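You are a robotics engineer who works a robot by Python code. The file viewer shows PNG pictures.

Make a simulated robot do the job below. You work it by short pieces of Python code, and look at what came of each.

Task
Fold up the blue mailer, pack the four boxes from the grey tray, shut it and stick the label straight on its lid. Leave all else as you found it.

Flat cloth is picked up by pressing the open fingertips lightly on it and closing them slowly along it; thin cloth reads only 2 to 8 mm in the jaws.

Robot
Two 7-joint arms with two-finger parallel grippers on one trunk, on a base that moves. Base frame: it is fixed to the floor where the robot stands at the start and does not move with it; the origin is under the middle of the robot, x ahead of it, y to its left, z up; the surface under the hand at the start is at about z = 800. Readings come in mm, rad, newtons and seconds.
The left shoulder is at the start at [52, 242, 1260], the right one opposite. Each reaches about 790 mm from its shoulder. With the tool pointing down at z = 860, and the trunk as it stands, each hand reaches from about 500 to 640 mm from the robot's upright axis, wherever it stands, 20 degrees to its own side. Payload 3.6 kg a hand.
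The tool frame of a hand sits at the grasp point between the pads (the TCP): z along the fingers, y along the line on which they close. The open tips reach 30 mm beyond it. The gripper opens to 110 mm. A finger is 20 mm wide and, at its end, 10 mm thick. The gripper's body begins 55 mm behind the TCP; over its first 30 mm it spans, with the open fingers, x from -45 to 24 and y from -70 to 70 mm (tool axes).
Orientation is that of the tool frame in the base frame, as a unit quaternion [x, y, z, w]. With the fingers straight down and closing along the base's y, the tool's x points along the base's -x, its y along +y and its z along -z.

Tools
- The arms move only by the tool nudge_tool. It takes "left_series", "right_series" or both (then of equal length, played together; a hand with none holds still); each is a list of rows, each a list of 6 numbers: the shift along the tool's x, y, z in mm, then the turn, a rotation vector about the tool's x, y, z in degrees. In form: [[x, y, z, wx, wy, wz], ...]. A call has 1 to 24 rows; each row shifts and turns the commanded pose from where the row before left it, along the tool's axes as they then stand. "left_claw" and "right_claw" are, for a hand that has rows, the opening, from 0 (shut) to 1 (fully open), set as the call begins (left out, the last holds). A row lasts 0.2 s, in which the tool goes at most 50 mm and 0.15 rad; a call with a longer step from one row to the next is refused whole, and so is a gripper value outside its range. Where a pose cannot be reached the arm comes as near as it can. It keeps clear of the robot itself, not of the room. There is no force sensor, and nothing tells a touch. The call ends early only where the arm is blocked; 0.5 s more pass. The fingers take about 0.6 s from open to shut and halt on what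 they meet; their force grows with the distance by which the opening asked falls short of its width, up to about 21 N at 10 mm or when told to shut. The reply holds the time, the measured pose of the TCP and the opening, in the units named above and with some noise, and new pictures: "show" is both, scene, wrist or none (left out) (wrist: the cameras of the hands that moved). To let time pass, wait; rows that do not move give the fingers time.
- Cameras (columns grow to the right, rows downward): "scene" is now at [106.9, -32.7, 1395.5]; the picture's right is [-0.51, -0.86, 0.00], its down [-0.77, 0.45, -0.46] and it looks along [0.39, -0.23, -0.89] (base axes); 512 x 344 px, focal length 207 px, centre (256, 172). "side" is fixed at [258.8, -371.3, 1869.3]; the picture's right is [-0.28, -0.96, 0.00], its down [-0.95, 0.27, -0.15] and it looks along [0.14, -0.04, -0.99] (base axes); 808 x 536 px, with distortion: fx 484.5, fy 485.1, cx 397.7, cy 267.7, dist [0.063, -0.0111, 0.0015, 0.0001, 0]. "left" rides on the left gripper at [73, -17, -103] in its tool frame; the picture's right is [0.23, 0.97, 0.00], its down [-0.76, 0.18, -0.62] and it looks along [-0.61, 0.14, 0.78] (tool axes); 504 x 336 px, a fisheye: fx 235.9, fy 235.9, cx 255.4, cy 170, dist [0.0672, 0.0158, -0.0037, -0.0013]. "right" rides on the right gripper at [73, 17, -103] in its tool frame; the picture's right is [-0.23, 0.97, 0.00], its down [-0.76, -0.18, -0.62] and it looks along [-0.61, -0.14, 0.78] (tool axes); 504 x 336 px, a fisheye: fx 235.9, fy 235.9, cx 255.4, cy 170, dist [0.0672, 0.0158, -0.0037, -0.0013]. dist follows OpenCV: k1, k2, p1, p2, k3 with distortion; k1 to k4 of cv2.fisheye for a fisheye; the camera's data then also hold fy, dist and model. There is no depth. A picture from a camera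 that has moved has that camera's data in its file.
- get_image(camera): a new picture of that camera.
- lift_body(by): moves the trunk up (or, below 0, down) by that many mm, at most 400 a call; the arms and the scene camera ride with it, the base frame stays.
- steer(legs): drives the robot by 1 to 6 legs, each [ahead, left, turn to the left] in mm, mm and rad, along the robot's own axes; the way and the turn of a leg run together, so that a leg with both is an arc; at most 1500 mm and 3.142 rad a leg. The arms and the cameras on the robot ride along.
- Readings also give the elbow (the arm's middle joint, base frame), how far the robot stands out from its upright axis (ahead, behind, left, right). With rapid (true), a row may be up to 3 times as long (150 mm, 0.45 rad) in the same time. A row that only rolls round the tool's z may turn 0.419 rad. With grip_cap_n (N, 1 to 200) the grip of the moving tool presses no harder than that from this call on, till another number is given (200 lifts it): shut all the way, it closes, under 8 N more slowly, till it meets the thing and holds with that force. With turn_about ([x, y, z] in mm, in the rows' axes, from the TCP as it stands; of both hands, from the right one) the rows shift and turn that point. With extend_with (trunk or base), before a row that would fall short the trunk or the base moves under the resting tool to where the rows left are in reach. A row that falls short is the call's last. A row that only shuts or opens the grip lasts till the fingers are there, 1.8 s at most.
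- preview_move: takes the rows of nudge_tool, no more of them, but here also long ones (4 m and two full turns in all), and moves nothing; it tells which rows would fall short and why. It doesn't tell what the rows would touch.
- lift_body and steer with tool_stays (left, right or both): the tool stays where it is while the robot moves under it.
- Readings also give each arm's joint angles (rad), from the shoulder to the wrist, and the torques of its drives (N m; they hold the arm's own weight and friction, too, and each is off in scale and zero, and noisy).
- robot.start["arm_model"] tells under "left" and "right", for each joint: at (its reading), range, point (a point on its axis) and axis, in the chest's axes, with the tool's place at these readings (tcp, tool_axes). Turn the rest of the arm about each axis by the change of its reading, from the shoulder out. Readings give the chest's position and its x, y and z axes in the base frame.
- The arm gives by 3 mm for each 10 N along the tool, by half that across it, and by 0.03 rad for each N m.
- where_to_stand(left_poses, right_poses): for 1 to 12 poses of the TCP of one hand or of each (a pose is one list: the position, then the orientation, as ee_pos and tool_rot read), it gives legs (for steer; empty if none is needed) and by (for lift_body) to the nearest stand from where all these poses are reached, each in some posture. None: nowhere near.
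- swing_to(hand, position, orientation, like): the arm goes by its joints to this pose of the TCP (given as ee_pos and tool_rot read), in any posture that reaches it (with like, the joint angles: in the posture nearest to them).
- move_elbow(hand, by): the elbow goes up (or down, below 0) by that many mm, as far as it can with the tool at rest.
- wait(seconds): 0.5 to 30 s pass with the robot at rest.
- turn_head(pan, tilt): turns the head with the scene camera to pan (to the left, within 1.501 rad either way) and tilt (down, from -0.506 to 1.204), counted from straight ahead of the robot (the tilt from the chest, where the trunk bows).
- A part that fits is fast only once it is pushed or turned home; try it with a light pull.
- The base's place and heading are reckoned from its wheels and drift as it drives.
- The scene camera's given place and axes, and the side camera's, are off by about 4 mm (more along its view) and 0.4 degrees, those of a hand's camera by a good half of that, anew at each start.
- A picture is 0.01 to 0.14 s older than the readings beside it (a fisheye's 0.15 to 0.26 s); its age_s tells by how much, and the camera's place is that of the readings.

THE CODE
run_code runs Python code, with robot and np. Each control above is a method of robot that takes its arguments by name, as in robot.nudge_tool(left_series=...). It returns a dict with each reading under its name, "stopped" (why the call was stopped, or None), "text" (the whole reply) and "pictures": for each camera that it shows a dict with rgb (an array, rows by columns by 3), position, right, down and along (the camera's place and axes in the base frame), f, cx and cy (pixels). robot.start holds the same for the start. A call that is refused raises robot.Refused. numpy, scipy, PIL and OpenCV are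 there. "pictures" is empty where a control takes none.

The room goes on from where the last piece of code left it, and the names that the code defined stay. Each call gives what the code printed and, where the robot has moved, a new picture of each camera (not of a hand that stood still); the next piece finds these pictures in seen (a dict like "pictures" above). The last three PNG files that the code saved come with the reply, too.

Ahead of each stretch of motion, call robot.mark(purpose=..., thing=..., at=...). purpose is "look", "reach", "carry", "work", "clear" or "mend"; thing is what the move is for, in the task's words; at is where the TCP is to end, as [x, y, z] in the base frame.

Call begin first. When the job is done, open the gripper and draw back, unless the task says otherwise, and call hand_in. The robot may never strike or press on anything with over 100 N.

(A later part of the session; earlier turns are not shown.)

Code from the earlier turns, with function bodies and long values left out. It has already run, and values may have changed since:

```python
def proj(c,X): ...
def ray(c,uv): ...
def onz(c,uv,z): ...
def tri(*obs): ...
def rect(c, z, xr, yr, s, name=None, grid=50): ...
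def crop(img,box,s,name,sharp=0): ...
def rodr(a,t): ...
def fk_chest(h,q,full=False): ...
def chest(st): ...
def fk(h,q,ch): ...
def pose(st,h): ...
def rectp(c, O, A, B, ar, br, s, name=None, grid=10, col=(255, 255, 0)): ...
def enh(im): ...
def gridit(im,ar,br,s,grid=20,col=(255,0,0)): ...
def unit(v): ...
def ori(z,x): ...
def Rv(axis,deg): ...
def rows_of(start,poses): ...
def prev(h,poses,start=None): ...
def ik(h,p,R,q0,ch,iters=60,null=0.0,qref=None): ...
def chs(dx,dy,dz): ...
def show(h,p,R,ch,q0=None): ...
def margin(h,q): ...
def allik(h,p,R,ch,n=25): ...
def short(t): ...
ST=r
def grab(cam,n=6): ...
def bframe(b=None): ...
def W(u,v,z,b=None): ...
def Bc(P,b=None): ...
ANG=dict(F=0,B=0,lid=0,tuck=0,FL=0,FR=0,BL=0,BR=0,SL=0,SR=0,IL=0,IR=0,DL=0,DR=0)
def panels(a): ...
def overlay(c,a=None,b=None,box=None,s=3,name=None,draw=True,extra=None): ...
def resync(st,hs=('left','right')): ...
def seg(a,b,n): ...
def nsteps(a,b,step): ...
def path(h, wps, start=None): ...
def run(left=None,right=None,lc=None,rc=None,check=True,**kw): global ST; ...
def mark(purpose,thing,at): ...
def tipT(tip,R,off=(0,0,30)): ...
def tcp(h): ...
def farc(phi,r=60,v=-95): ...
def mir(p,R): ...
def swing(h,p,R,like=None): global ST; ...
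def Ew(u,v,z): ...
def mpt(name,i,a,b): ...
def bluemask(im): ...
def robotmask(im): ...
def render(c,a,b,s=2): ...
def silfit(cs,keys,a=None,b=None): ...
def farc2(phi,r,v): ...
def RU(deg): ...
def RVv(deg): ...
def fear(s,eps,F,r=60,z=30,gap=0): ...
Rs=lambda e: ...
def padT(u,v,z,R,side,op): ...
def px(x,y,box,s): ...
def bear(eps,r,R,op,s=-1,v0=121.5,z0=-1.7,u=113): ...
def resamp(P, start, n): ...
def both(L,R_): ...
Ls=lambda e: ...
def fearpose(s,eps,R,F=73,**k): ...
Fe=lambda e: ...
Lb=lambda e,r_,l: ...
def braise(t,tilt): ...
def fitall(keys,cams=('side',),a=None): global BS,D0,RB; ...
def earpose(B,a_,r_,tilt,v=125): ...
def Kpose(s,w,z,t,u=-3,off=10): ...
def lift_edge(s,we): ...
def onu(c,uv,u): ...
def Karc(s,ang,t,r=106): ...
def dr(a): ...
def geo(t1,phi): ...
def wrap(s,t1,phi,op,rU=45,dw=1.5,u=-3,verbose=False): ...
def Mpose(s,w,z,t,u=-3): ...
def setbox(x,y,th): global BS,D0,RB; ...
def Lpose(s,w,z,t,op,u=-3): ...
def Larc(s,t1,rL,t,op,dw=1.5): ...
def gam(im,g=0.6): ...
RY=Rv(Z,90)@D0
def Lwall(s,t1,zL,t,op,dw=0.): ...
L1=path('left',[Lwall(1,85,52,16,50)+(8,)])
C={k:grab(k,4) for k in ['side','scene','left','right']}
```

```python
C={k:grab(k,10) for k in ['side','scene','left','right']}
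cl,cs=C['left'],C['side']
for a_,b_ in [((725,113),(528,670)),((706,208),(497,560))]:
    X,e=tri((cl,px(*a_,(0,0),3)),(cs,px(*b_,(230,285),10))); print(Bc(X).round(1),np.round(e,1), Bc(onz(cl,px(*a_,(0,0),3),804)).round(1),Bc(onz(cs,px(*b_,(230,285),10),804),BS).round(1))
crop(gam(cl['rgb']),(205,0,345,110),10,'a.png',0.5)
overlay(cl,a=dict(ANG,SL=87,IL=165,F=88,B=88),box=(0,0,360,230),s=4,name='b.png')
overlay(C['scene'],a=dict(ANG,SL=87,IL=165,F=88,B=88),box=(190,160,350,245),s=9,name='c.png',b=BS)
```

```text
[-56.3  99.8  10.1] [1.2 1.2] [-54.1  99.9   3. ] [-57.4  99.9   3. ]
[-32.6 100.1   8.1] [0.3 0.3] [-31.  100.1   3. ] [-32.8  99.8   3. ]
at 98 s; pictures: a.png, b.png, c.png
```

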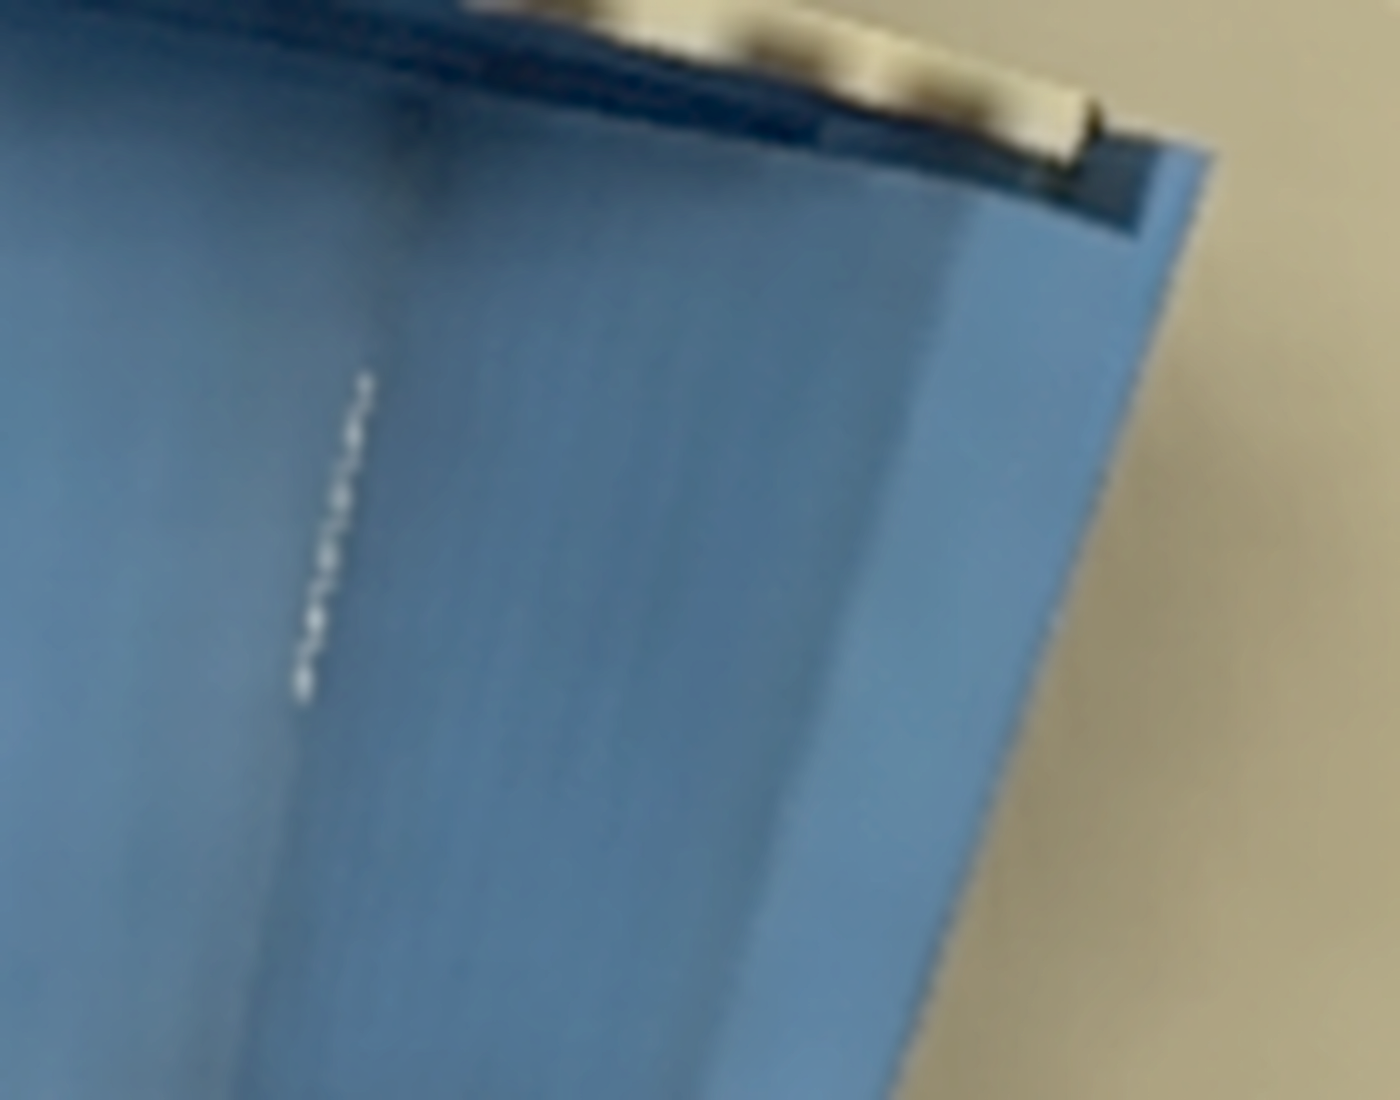

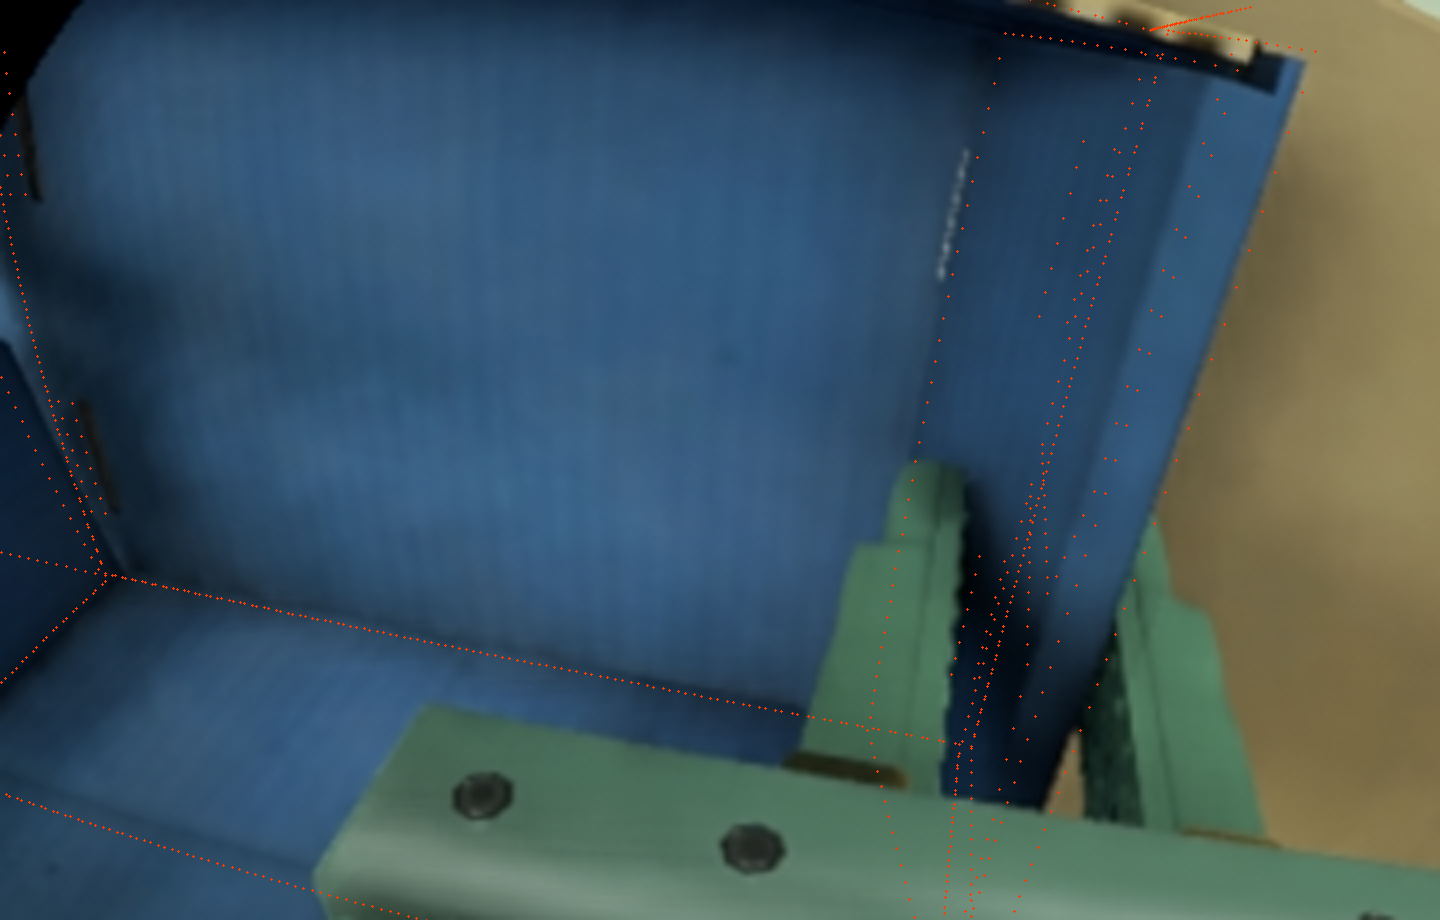

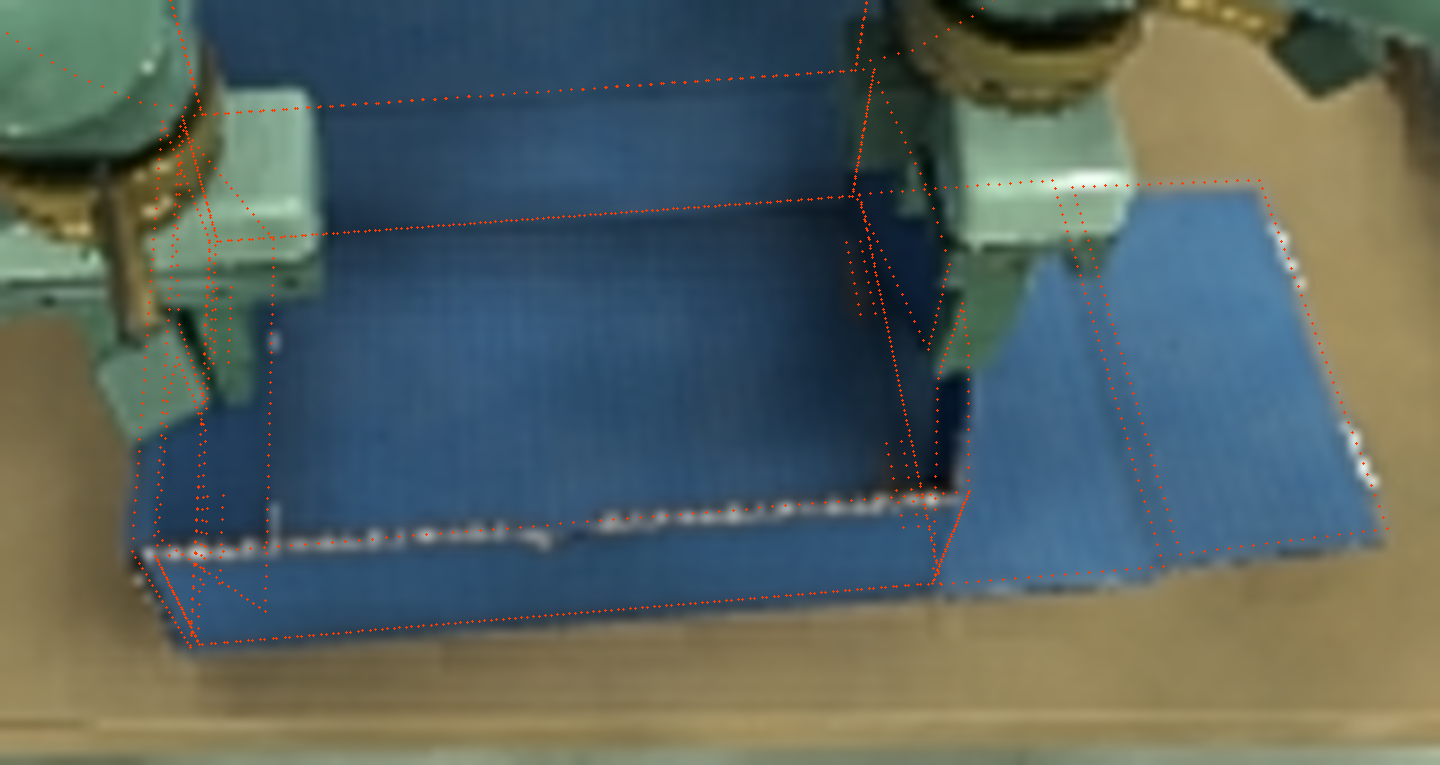

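```python
run(left=[Mpose(1,119.5,39,0),Mpose(1,118.5,31,0)],lc=32/110)
run(left=[Mpose(1,114,26,0),Mpose(1,113.5,17,0),Mpose(1,113.5,9.5,0)],lc=46/110)
C={k:grab(k,4) for k in ['side','scene','left','right']}
overlay(C['left'],a=dict(ANG,SL=86,IL=155,F=88,B=88),box=(0,0,360,230),s=4,name='b.png')
```

```text
left box [ -3.1 119.5  61.2] err [-0.2  1.   0.2] [-0.1 -0.1 -0. ] w 32.1 q [ 1.02  0.46 -1.35  1.57  1.57 -1.79  1.67]
left box [ -4.3 115.   39.5] err [-1.3  1.5  0. ] [-0.1 -0.  -0. ] w 46.6 q [ 0.99  0.43 -1.36  1.51  1.51 -1.74  1.62]
at 100 s; pictures: scene, left, side, b.png
```

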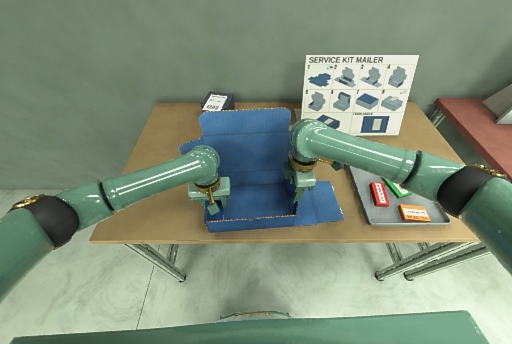

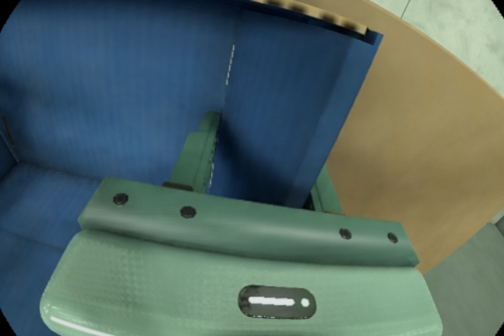

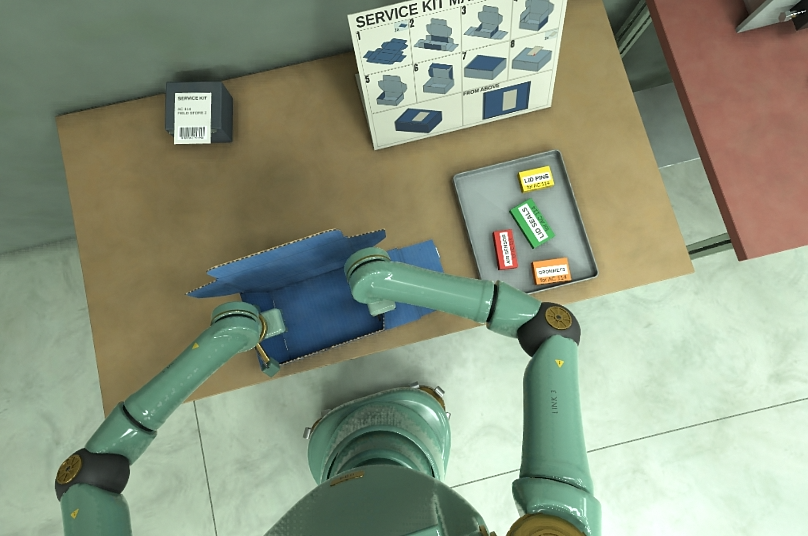

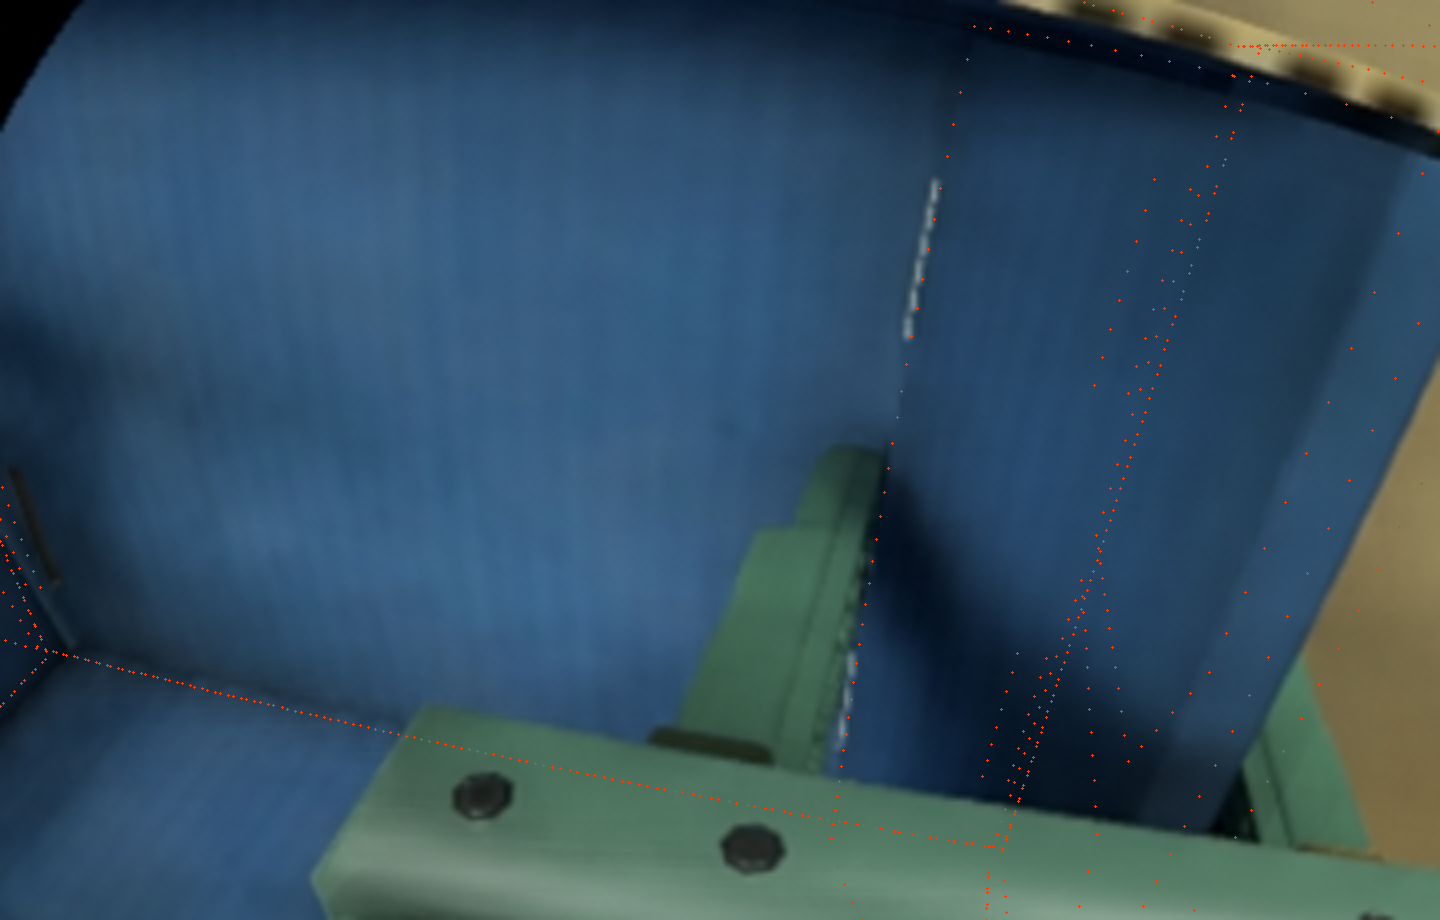

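```python
import inspect
import dis
cs=grab('side'); cl=grab('left'); cc=grab('scene')
from PIL import Image
print(cs['rgb'].shape, cl['rgb'].shape)
Image.fromarray(np.clip(cl['rgb'],0,255).astype(np.uint8)).resize((1008,672),Image.LANCZOS).save('l.png')
Image.fromarray(np.clip(cs['rgb'],0,255).astype(np.uint8)).resize((1616,1072),Image.LANCZOS).save('s.png')
Image.fromarray(np.clip(cc['rgb'],0,255).astype(np.uint8)).resize((1536,1032),Image.LANCZOS).save('c.png')
print(ST.keys())
for k,v in ST.items():
    if k not in('pictures','text'): print(k,v)
```

```text
(536, 808, 3) (336, 504, 3)
dict_keys(['stopped', 'text', 'clock', 'left_ee_pos', 'left_tool_rot', 'left_gripper_width', 'left_joint angles', 'left_joint torques', 'left_elbow', 'right_ee_pos', 'right_tool_rot', 'right_gripper_width', 'right_joint angles', 'right_joint torques', 'right_elbow', "left joints allow a turn about the tool's z of", 'trunk travel left (down, up)', 'robot x, y, heading', 'stands out', 'chest position', 'chest axes', 'head pan, tilt', 'pictures'])
stopped None
clock 100.5
left_ee_pos [360.8, -111.2, 840.5]
left_tool_rot [-0.017, 1.0, -0.001, 0.0]
left_gripper_width 46.6
left_joint angles [0.99, 0.426, -1.358, 1.513, 1.51, -1.744, 1.625]
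left_joint torques [13.26, 1.5, 5.43, 1.82, -0.13, -0.13, -0.07]
left_elbow [203.4, 124.6, 1080.5]
right_ee_pos [372.7, -358.5, 903.4]
right_tool_rot [0.72, -0.694, 0.001, -0.003]
right_gripper_width 51.8
right_joint angles [1.08, 0.532, -1.306, 1.649, 1.681, -1.888, 0.054]
right_joint torques [11.93, 1.64, 3.56, 1.62, 0.03, 0.06, 0.12]
right_elbow [206.3, -597.0, 1110.4]
left joints allow a turn about the tool's z of [4.538, -1.396]
trunk travel left (down, up) [-375.0, 388.0]
robot x, y, heading [-87.0, -221.9, 0.005]
stands out [515.0, 308.0, 415.0, 447.0]
chest position [-54.2, -221.5, 1261.6]
chest axes [[0.9961, 0.0027, -0.0886], [-0.0027, 1.0, -0.0001], [0.0886, 0.0003, 0.9961]]
head pan, tilt [-0.052, 0.92]
at 100 s; pictures: l.png, s.png, c.png
```

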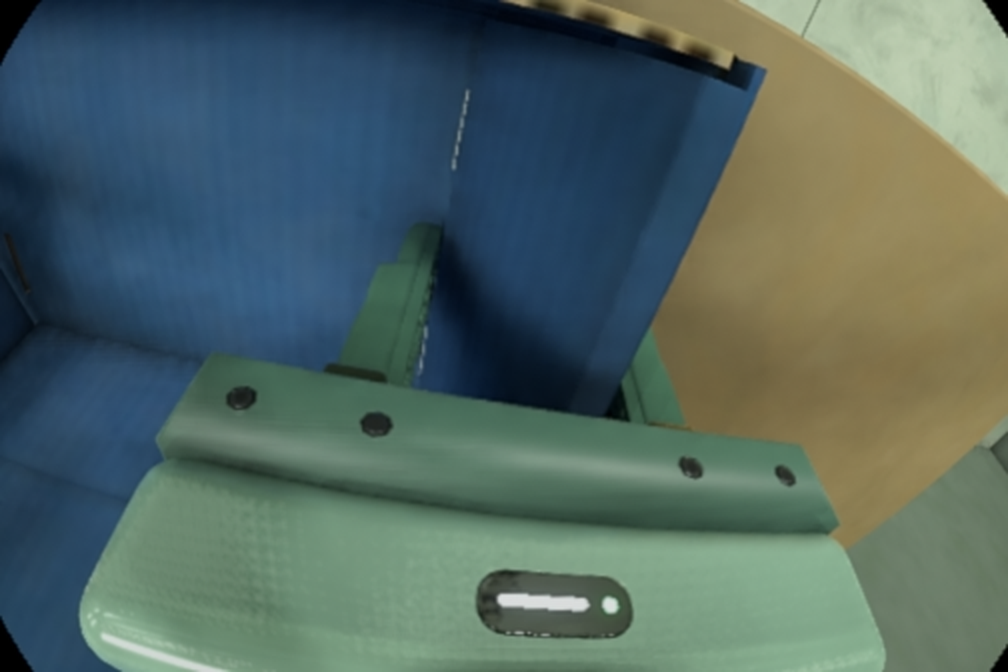

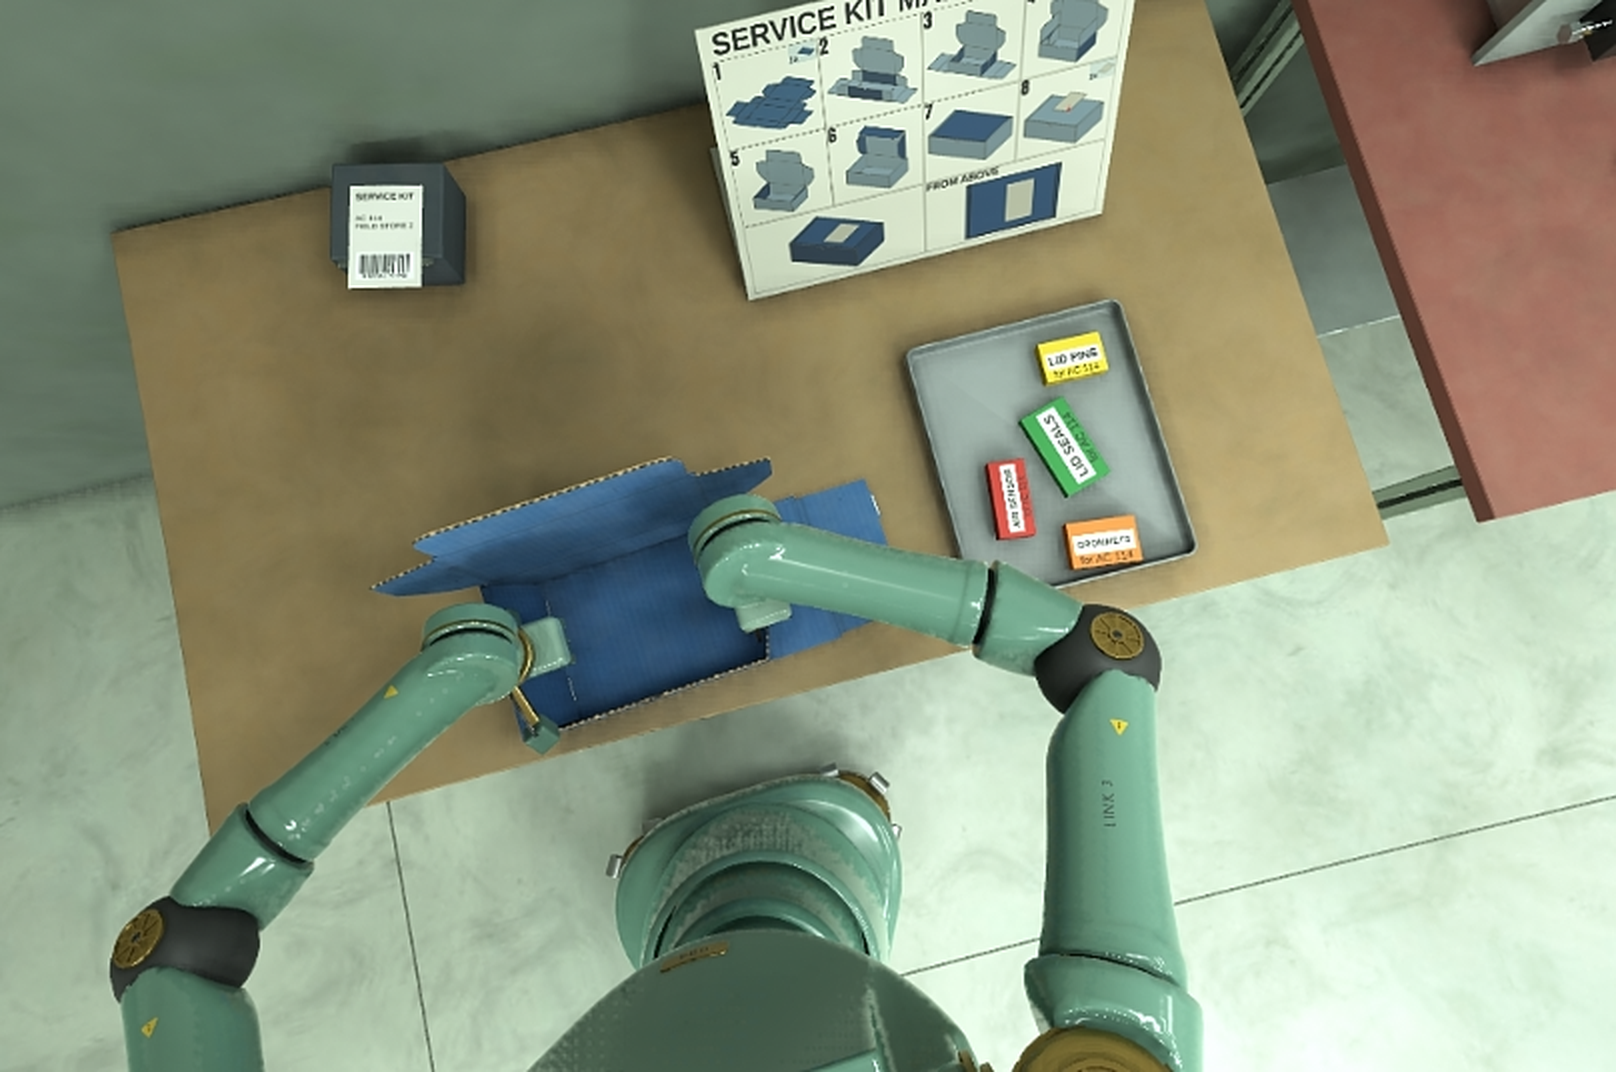

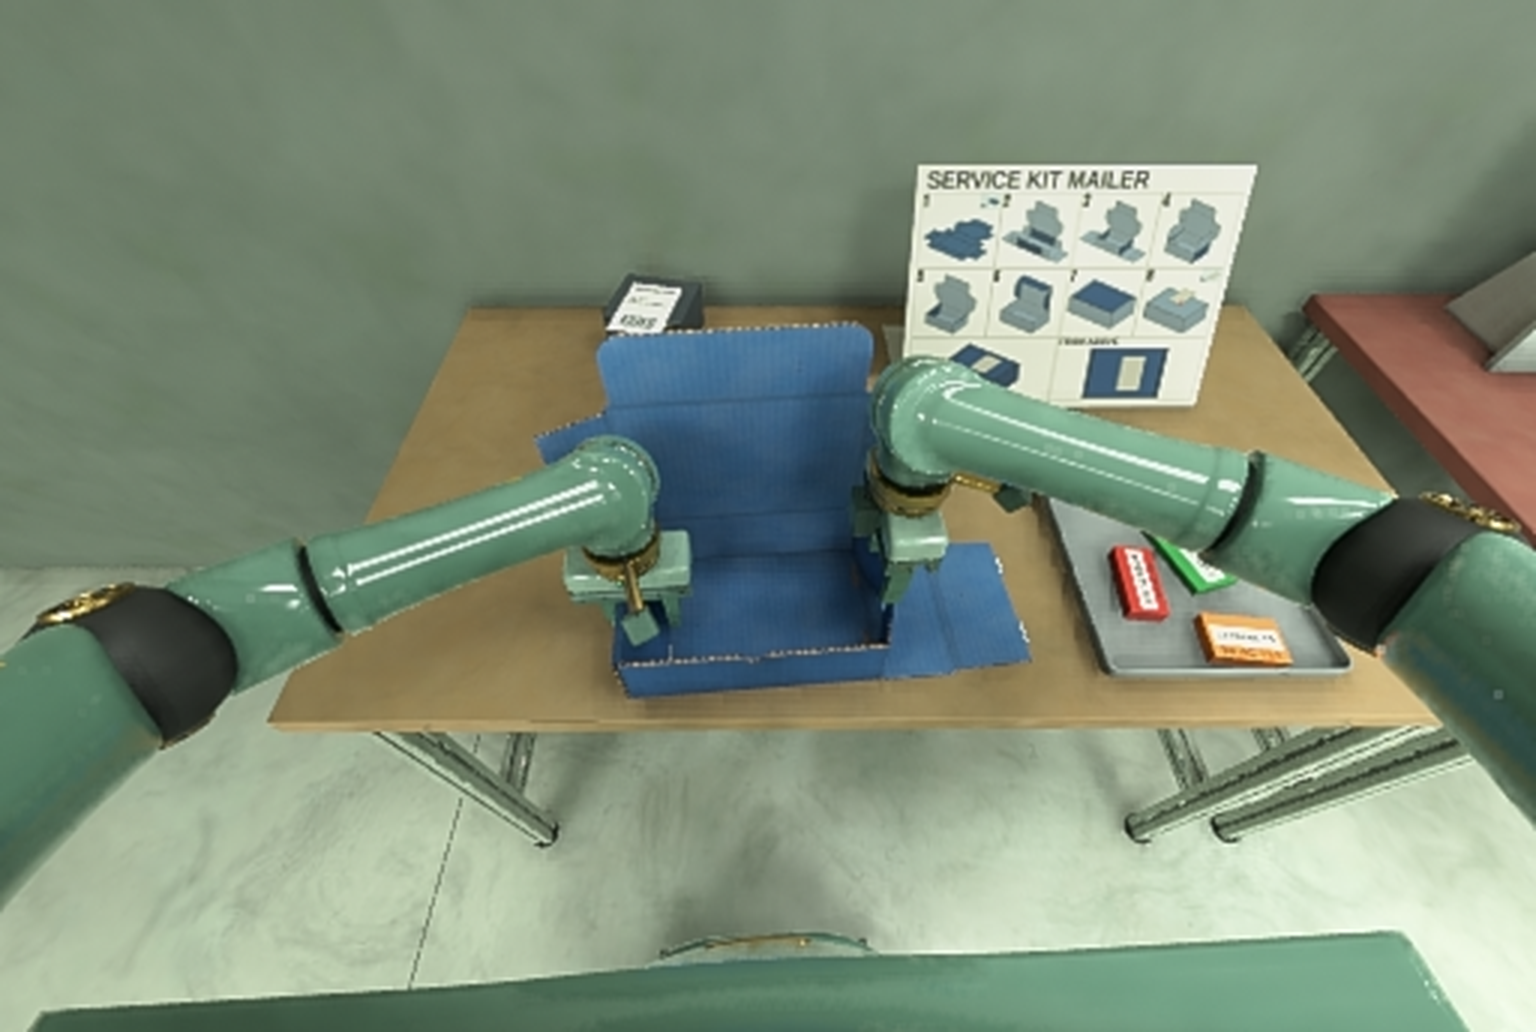

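```python
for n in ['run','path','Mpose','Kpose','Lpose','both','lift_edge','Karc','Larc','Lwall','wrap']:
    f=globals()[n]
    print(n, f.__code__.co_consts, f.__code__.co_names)
print(Mpose(1,113.5,9.5,0))
```

```text
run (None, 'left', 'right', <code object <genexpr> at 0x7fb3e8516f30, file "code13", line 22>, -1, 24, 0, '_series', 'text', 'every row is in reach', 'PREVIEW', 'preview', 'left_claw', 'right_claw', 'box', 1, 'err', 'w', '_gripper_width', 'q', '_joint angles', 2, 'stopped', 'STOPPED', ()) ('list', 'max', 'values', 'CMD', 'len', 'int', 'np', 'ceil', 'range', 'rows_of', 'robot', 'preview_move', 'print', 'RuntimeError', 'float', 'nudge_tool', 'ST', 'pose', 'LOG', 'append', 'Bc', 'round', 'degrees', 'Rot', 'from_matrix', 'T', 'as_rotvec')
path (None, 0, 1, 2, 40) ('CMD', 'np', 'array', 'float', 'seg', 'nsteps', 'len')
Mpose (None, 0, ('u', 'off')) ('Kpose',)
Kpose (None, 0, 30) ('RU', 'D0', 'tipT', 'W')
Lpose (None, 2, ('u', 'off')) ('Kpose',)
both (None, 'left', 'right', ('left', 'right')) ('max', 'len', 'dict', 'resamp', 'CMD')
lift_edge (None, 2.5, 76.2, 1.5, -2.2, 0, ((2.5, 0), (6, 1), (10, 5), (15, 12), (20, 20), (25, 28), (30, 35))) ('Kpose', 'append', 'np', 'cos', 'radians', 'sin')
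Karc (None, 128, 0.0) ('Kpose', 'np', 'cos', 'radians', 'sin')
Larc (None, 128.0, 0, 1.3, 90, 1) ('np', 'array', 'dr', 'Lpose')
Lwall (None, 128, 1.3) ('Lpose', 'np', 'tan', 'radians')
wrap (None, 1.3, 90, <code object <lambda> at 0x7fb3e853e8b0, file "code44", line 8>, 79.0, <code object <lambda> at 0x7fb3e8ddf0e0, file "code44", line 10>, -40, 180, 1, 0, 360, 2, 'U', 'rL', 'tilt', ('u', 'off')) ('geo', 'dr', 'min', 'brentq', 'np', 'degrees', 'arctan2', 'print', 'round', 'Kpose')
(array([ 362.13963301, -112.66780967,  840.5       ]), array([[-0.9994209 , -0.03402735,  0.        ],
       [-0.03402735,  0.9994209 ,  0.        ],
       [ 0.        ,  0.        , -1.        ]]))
at 100 s; pictures: none, as the robot has not moved
```

```python
pe,_=Mpose(1,127,3.5,0)
mark('work','left inner wall of the blue mailer',pe)
run(left=path('left',[(*Mpose(1,118.8,5,0),8)]),lc=36/110)
run(left=path('left',[(*Mpose(1,123.8,3.5,0),8)]),lc=26/110)
cl=grab('left'); 
Image.fromarray(np.clip(cl['rgb'],0,255).astype(np.uint8)).resize((1008,672),Image.LANCZOS).save('l.png')
```

```text
left box [ -3.4 120.   34.8] err [-0.5  1.2 -0.2] [-0.5 -0.  -0. ] w 36.2 q [ 0.98  0.44 -1.35  1.51  1.5  -1.73  1.6 ]
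left box [ -2.  122.4  34.8] err [ 1.  -1.3  1.3] [-0.7 -0.1 -0.1] w 30.6 q [ 0.98  0.45 -1.35  1.51  1.5  -1.72  1.59]
at 102 s; pictures: scene, left, side, l.png
```

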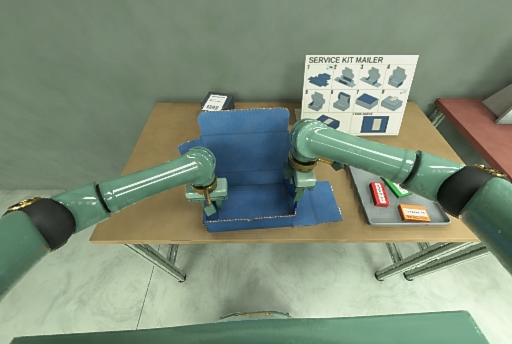

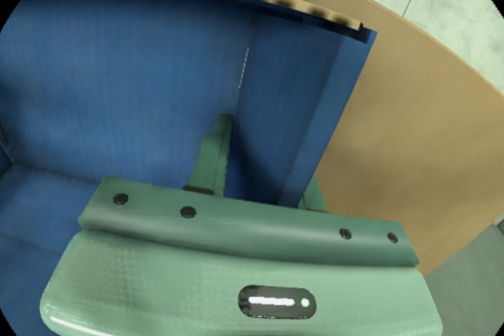

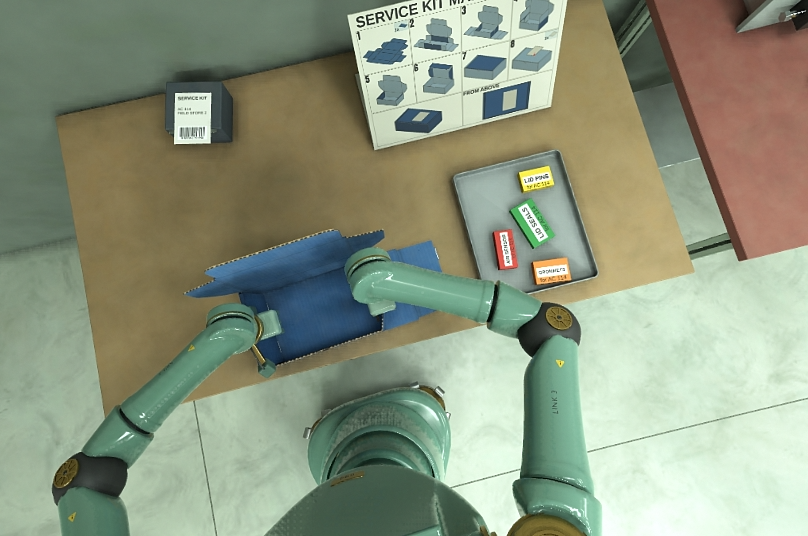

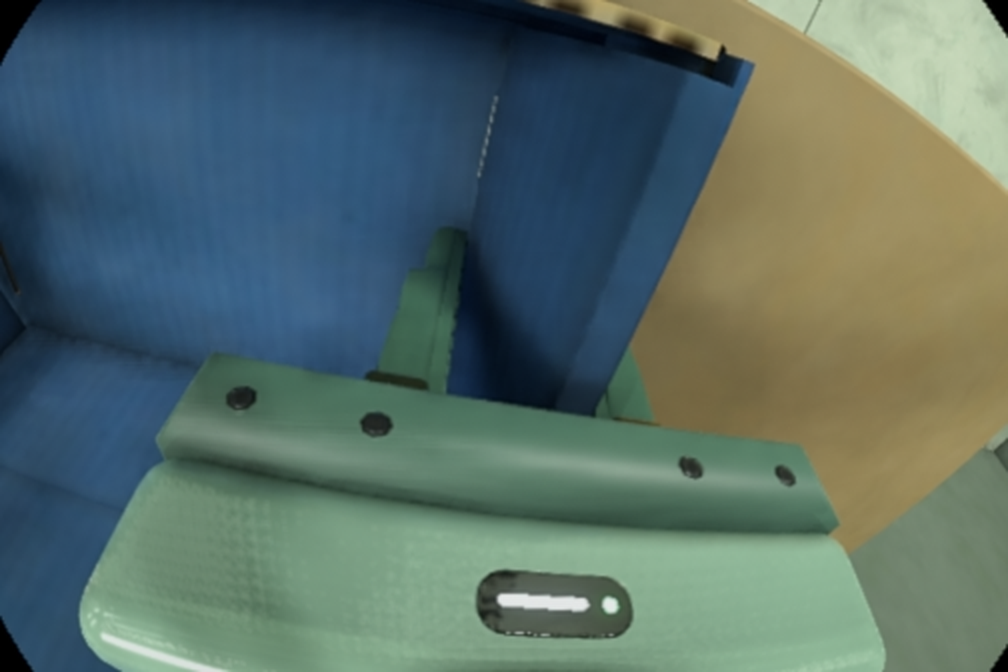

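```python
cl=grab('left',10)
crop(gam(cl['rgb'],0.7),(200,0,400,135),7,'a.png')
cs=grab('side',10)
crop(gam(cs['rgb'],0.7),(210,270,330,380),9,'b.png')
cc=grab('scene',10)
crop(gam(cc['rgb'],0.7),(180,170,260,240),13,'c.png')
```

```text
at 102 s; pictures: a.png, b.png, c.png
```

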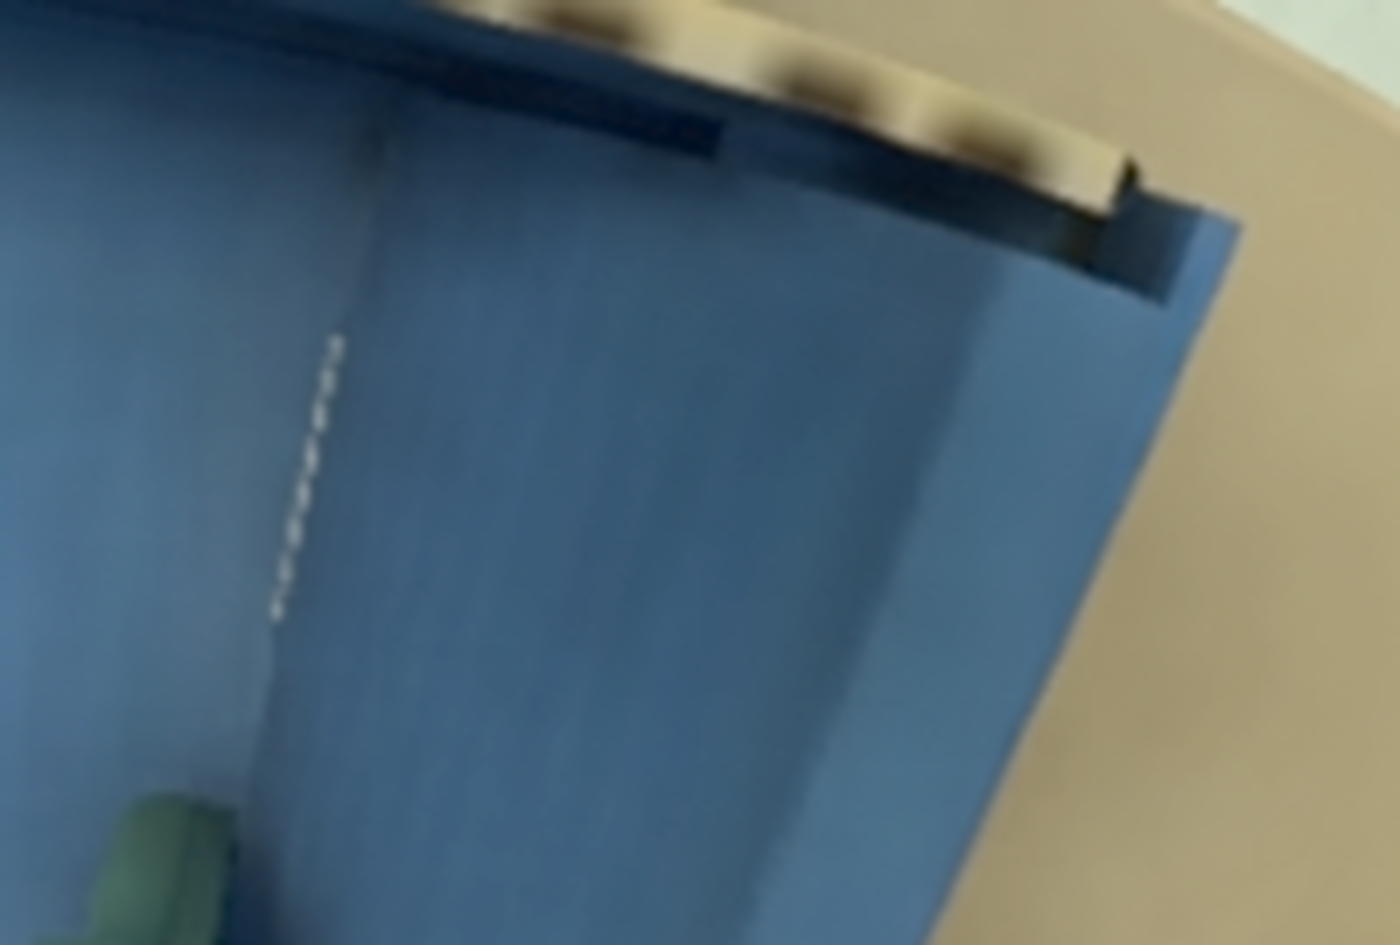

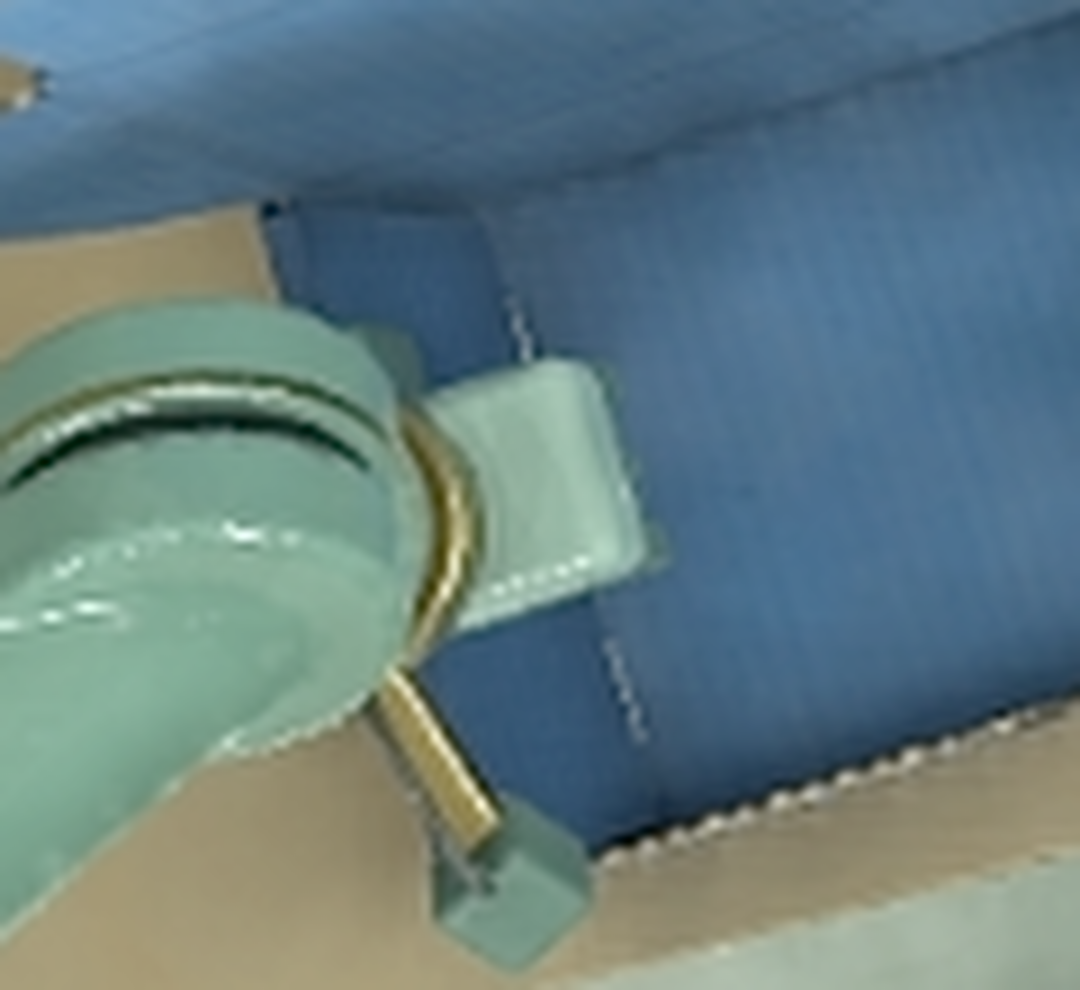

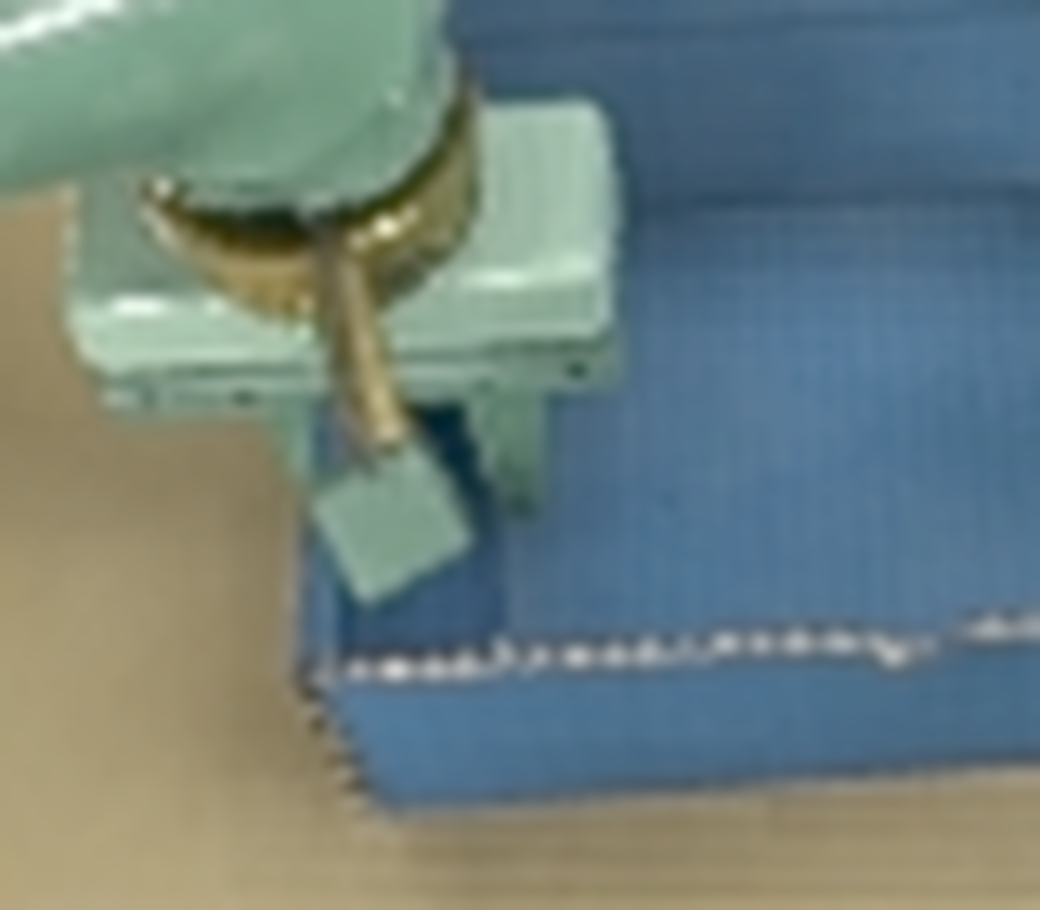

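```python
run(left=path('left',[(*Mpose(1,126.5,4.0,0),1.4)]),lc=0.0)
cl=grab('left',8)
crop(gam(cl['rgb'],0.7),(150,0,450,230),4.5,'a.png')
```

```text
left box [ -3.1 126.7  35.5] err [-0.1  0.2  1.5] [-1.  -0.  -0.1] w 22.4 q [ 0.97  0.46 -1.35  1.52  1.5  -1.71  1.58]
at 104 s; pictures: scene, left, side, a.png
```

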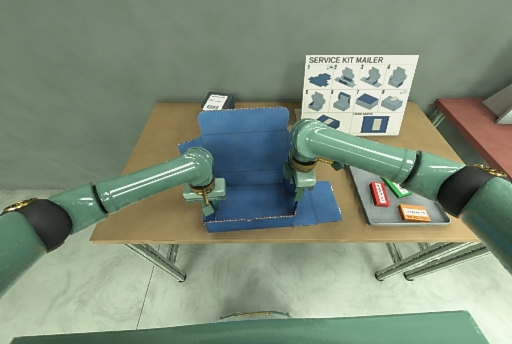

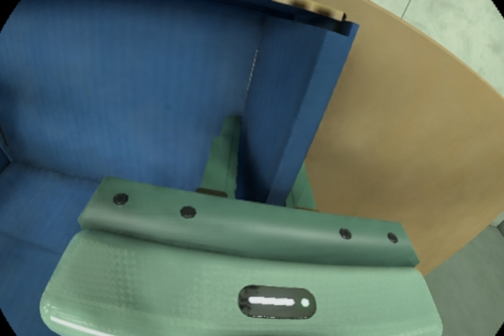

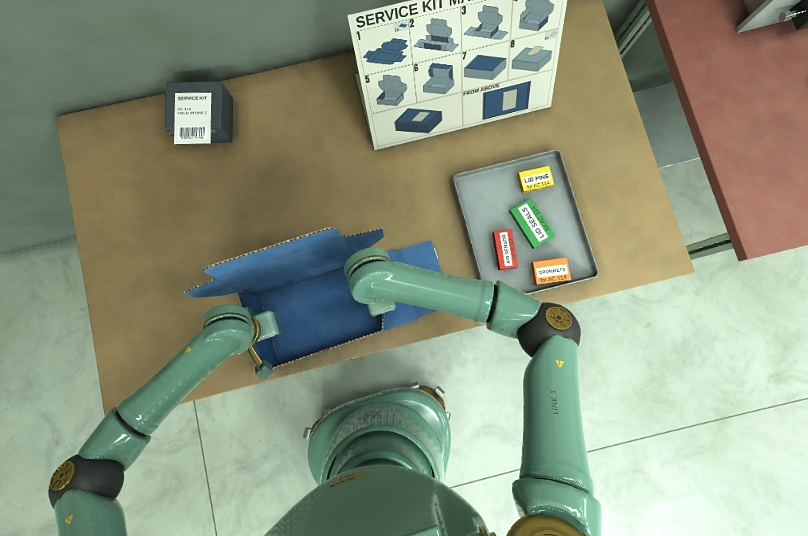

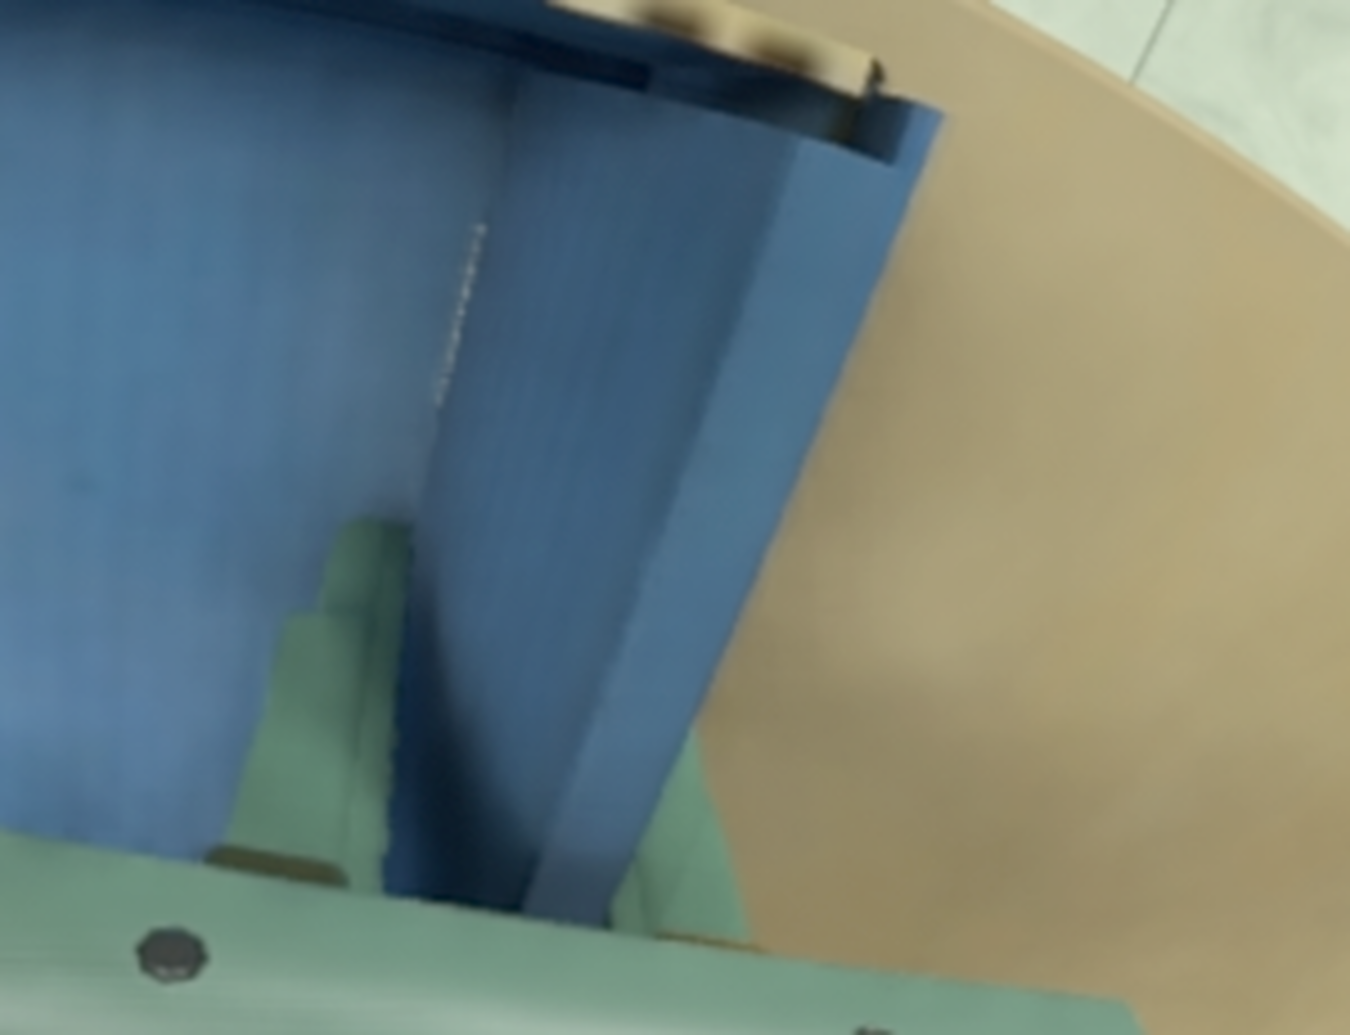

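```python
cs=grab('side',12); cc=grab('scene',12); cl=grab('left',10)
a=dict(ANG); a.update(SL=90,IL=172)
overlay(cs,a=a,box=(220,225,460,385),s=6,name='a.png')
overlay(cc,a=a,box=(180,160,350,245),s=8,name='b.png')
overlay(cl,a=a,box=(0,0,504,336),s=3,name='c.png')
print(BS)
```

```text
{'x': 369.6, 'y': -224.6, 'th': 2.15, 'z': 801.0}
at 104 s; pictures: a.png, b.png, c.png
```

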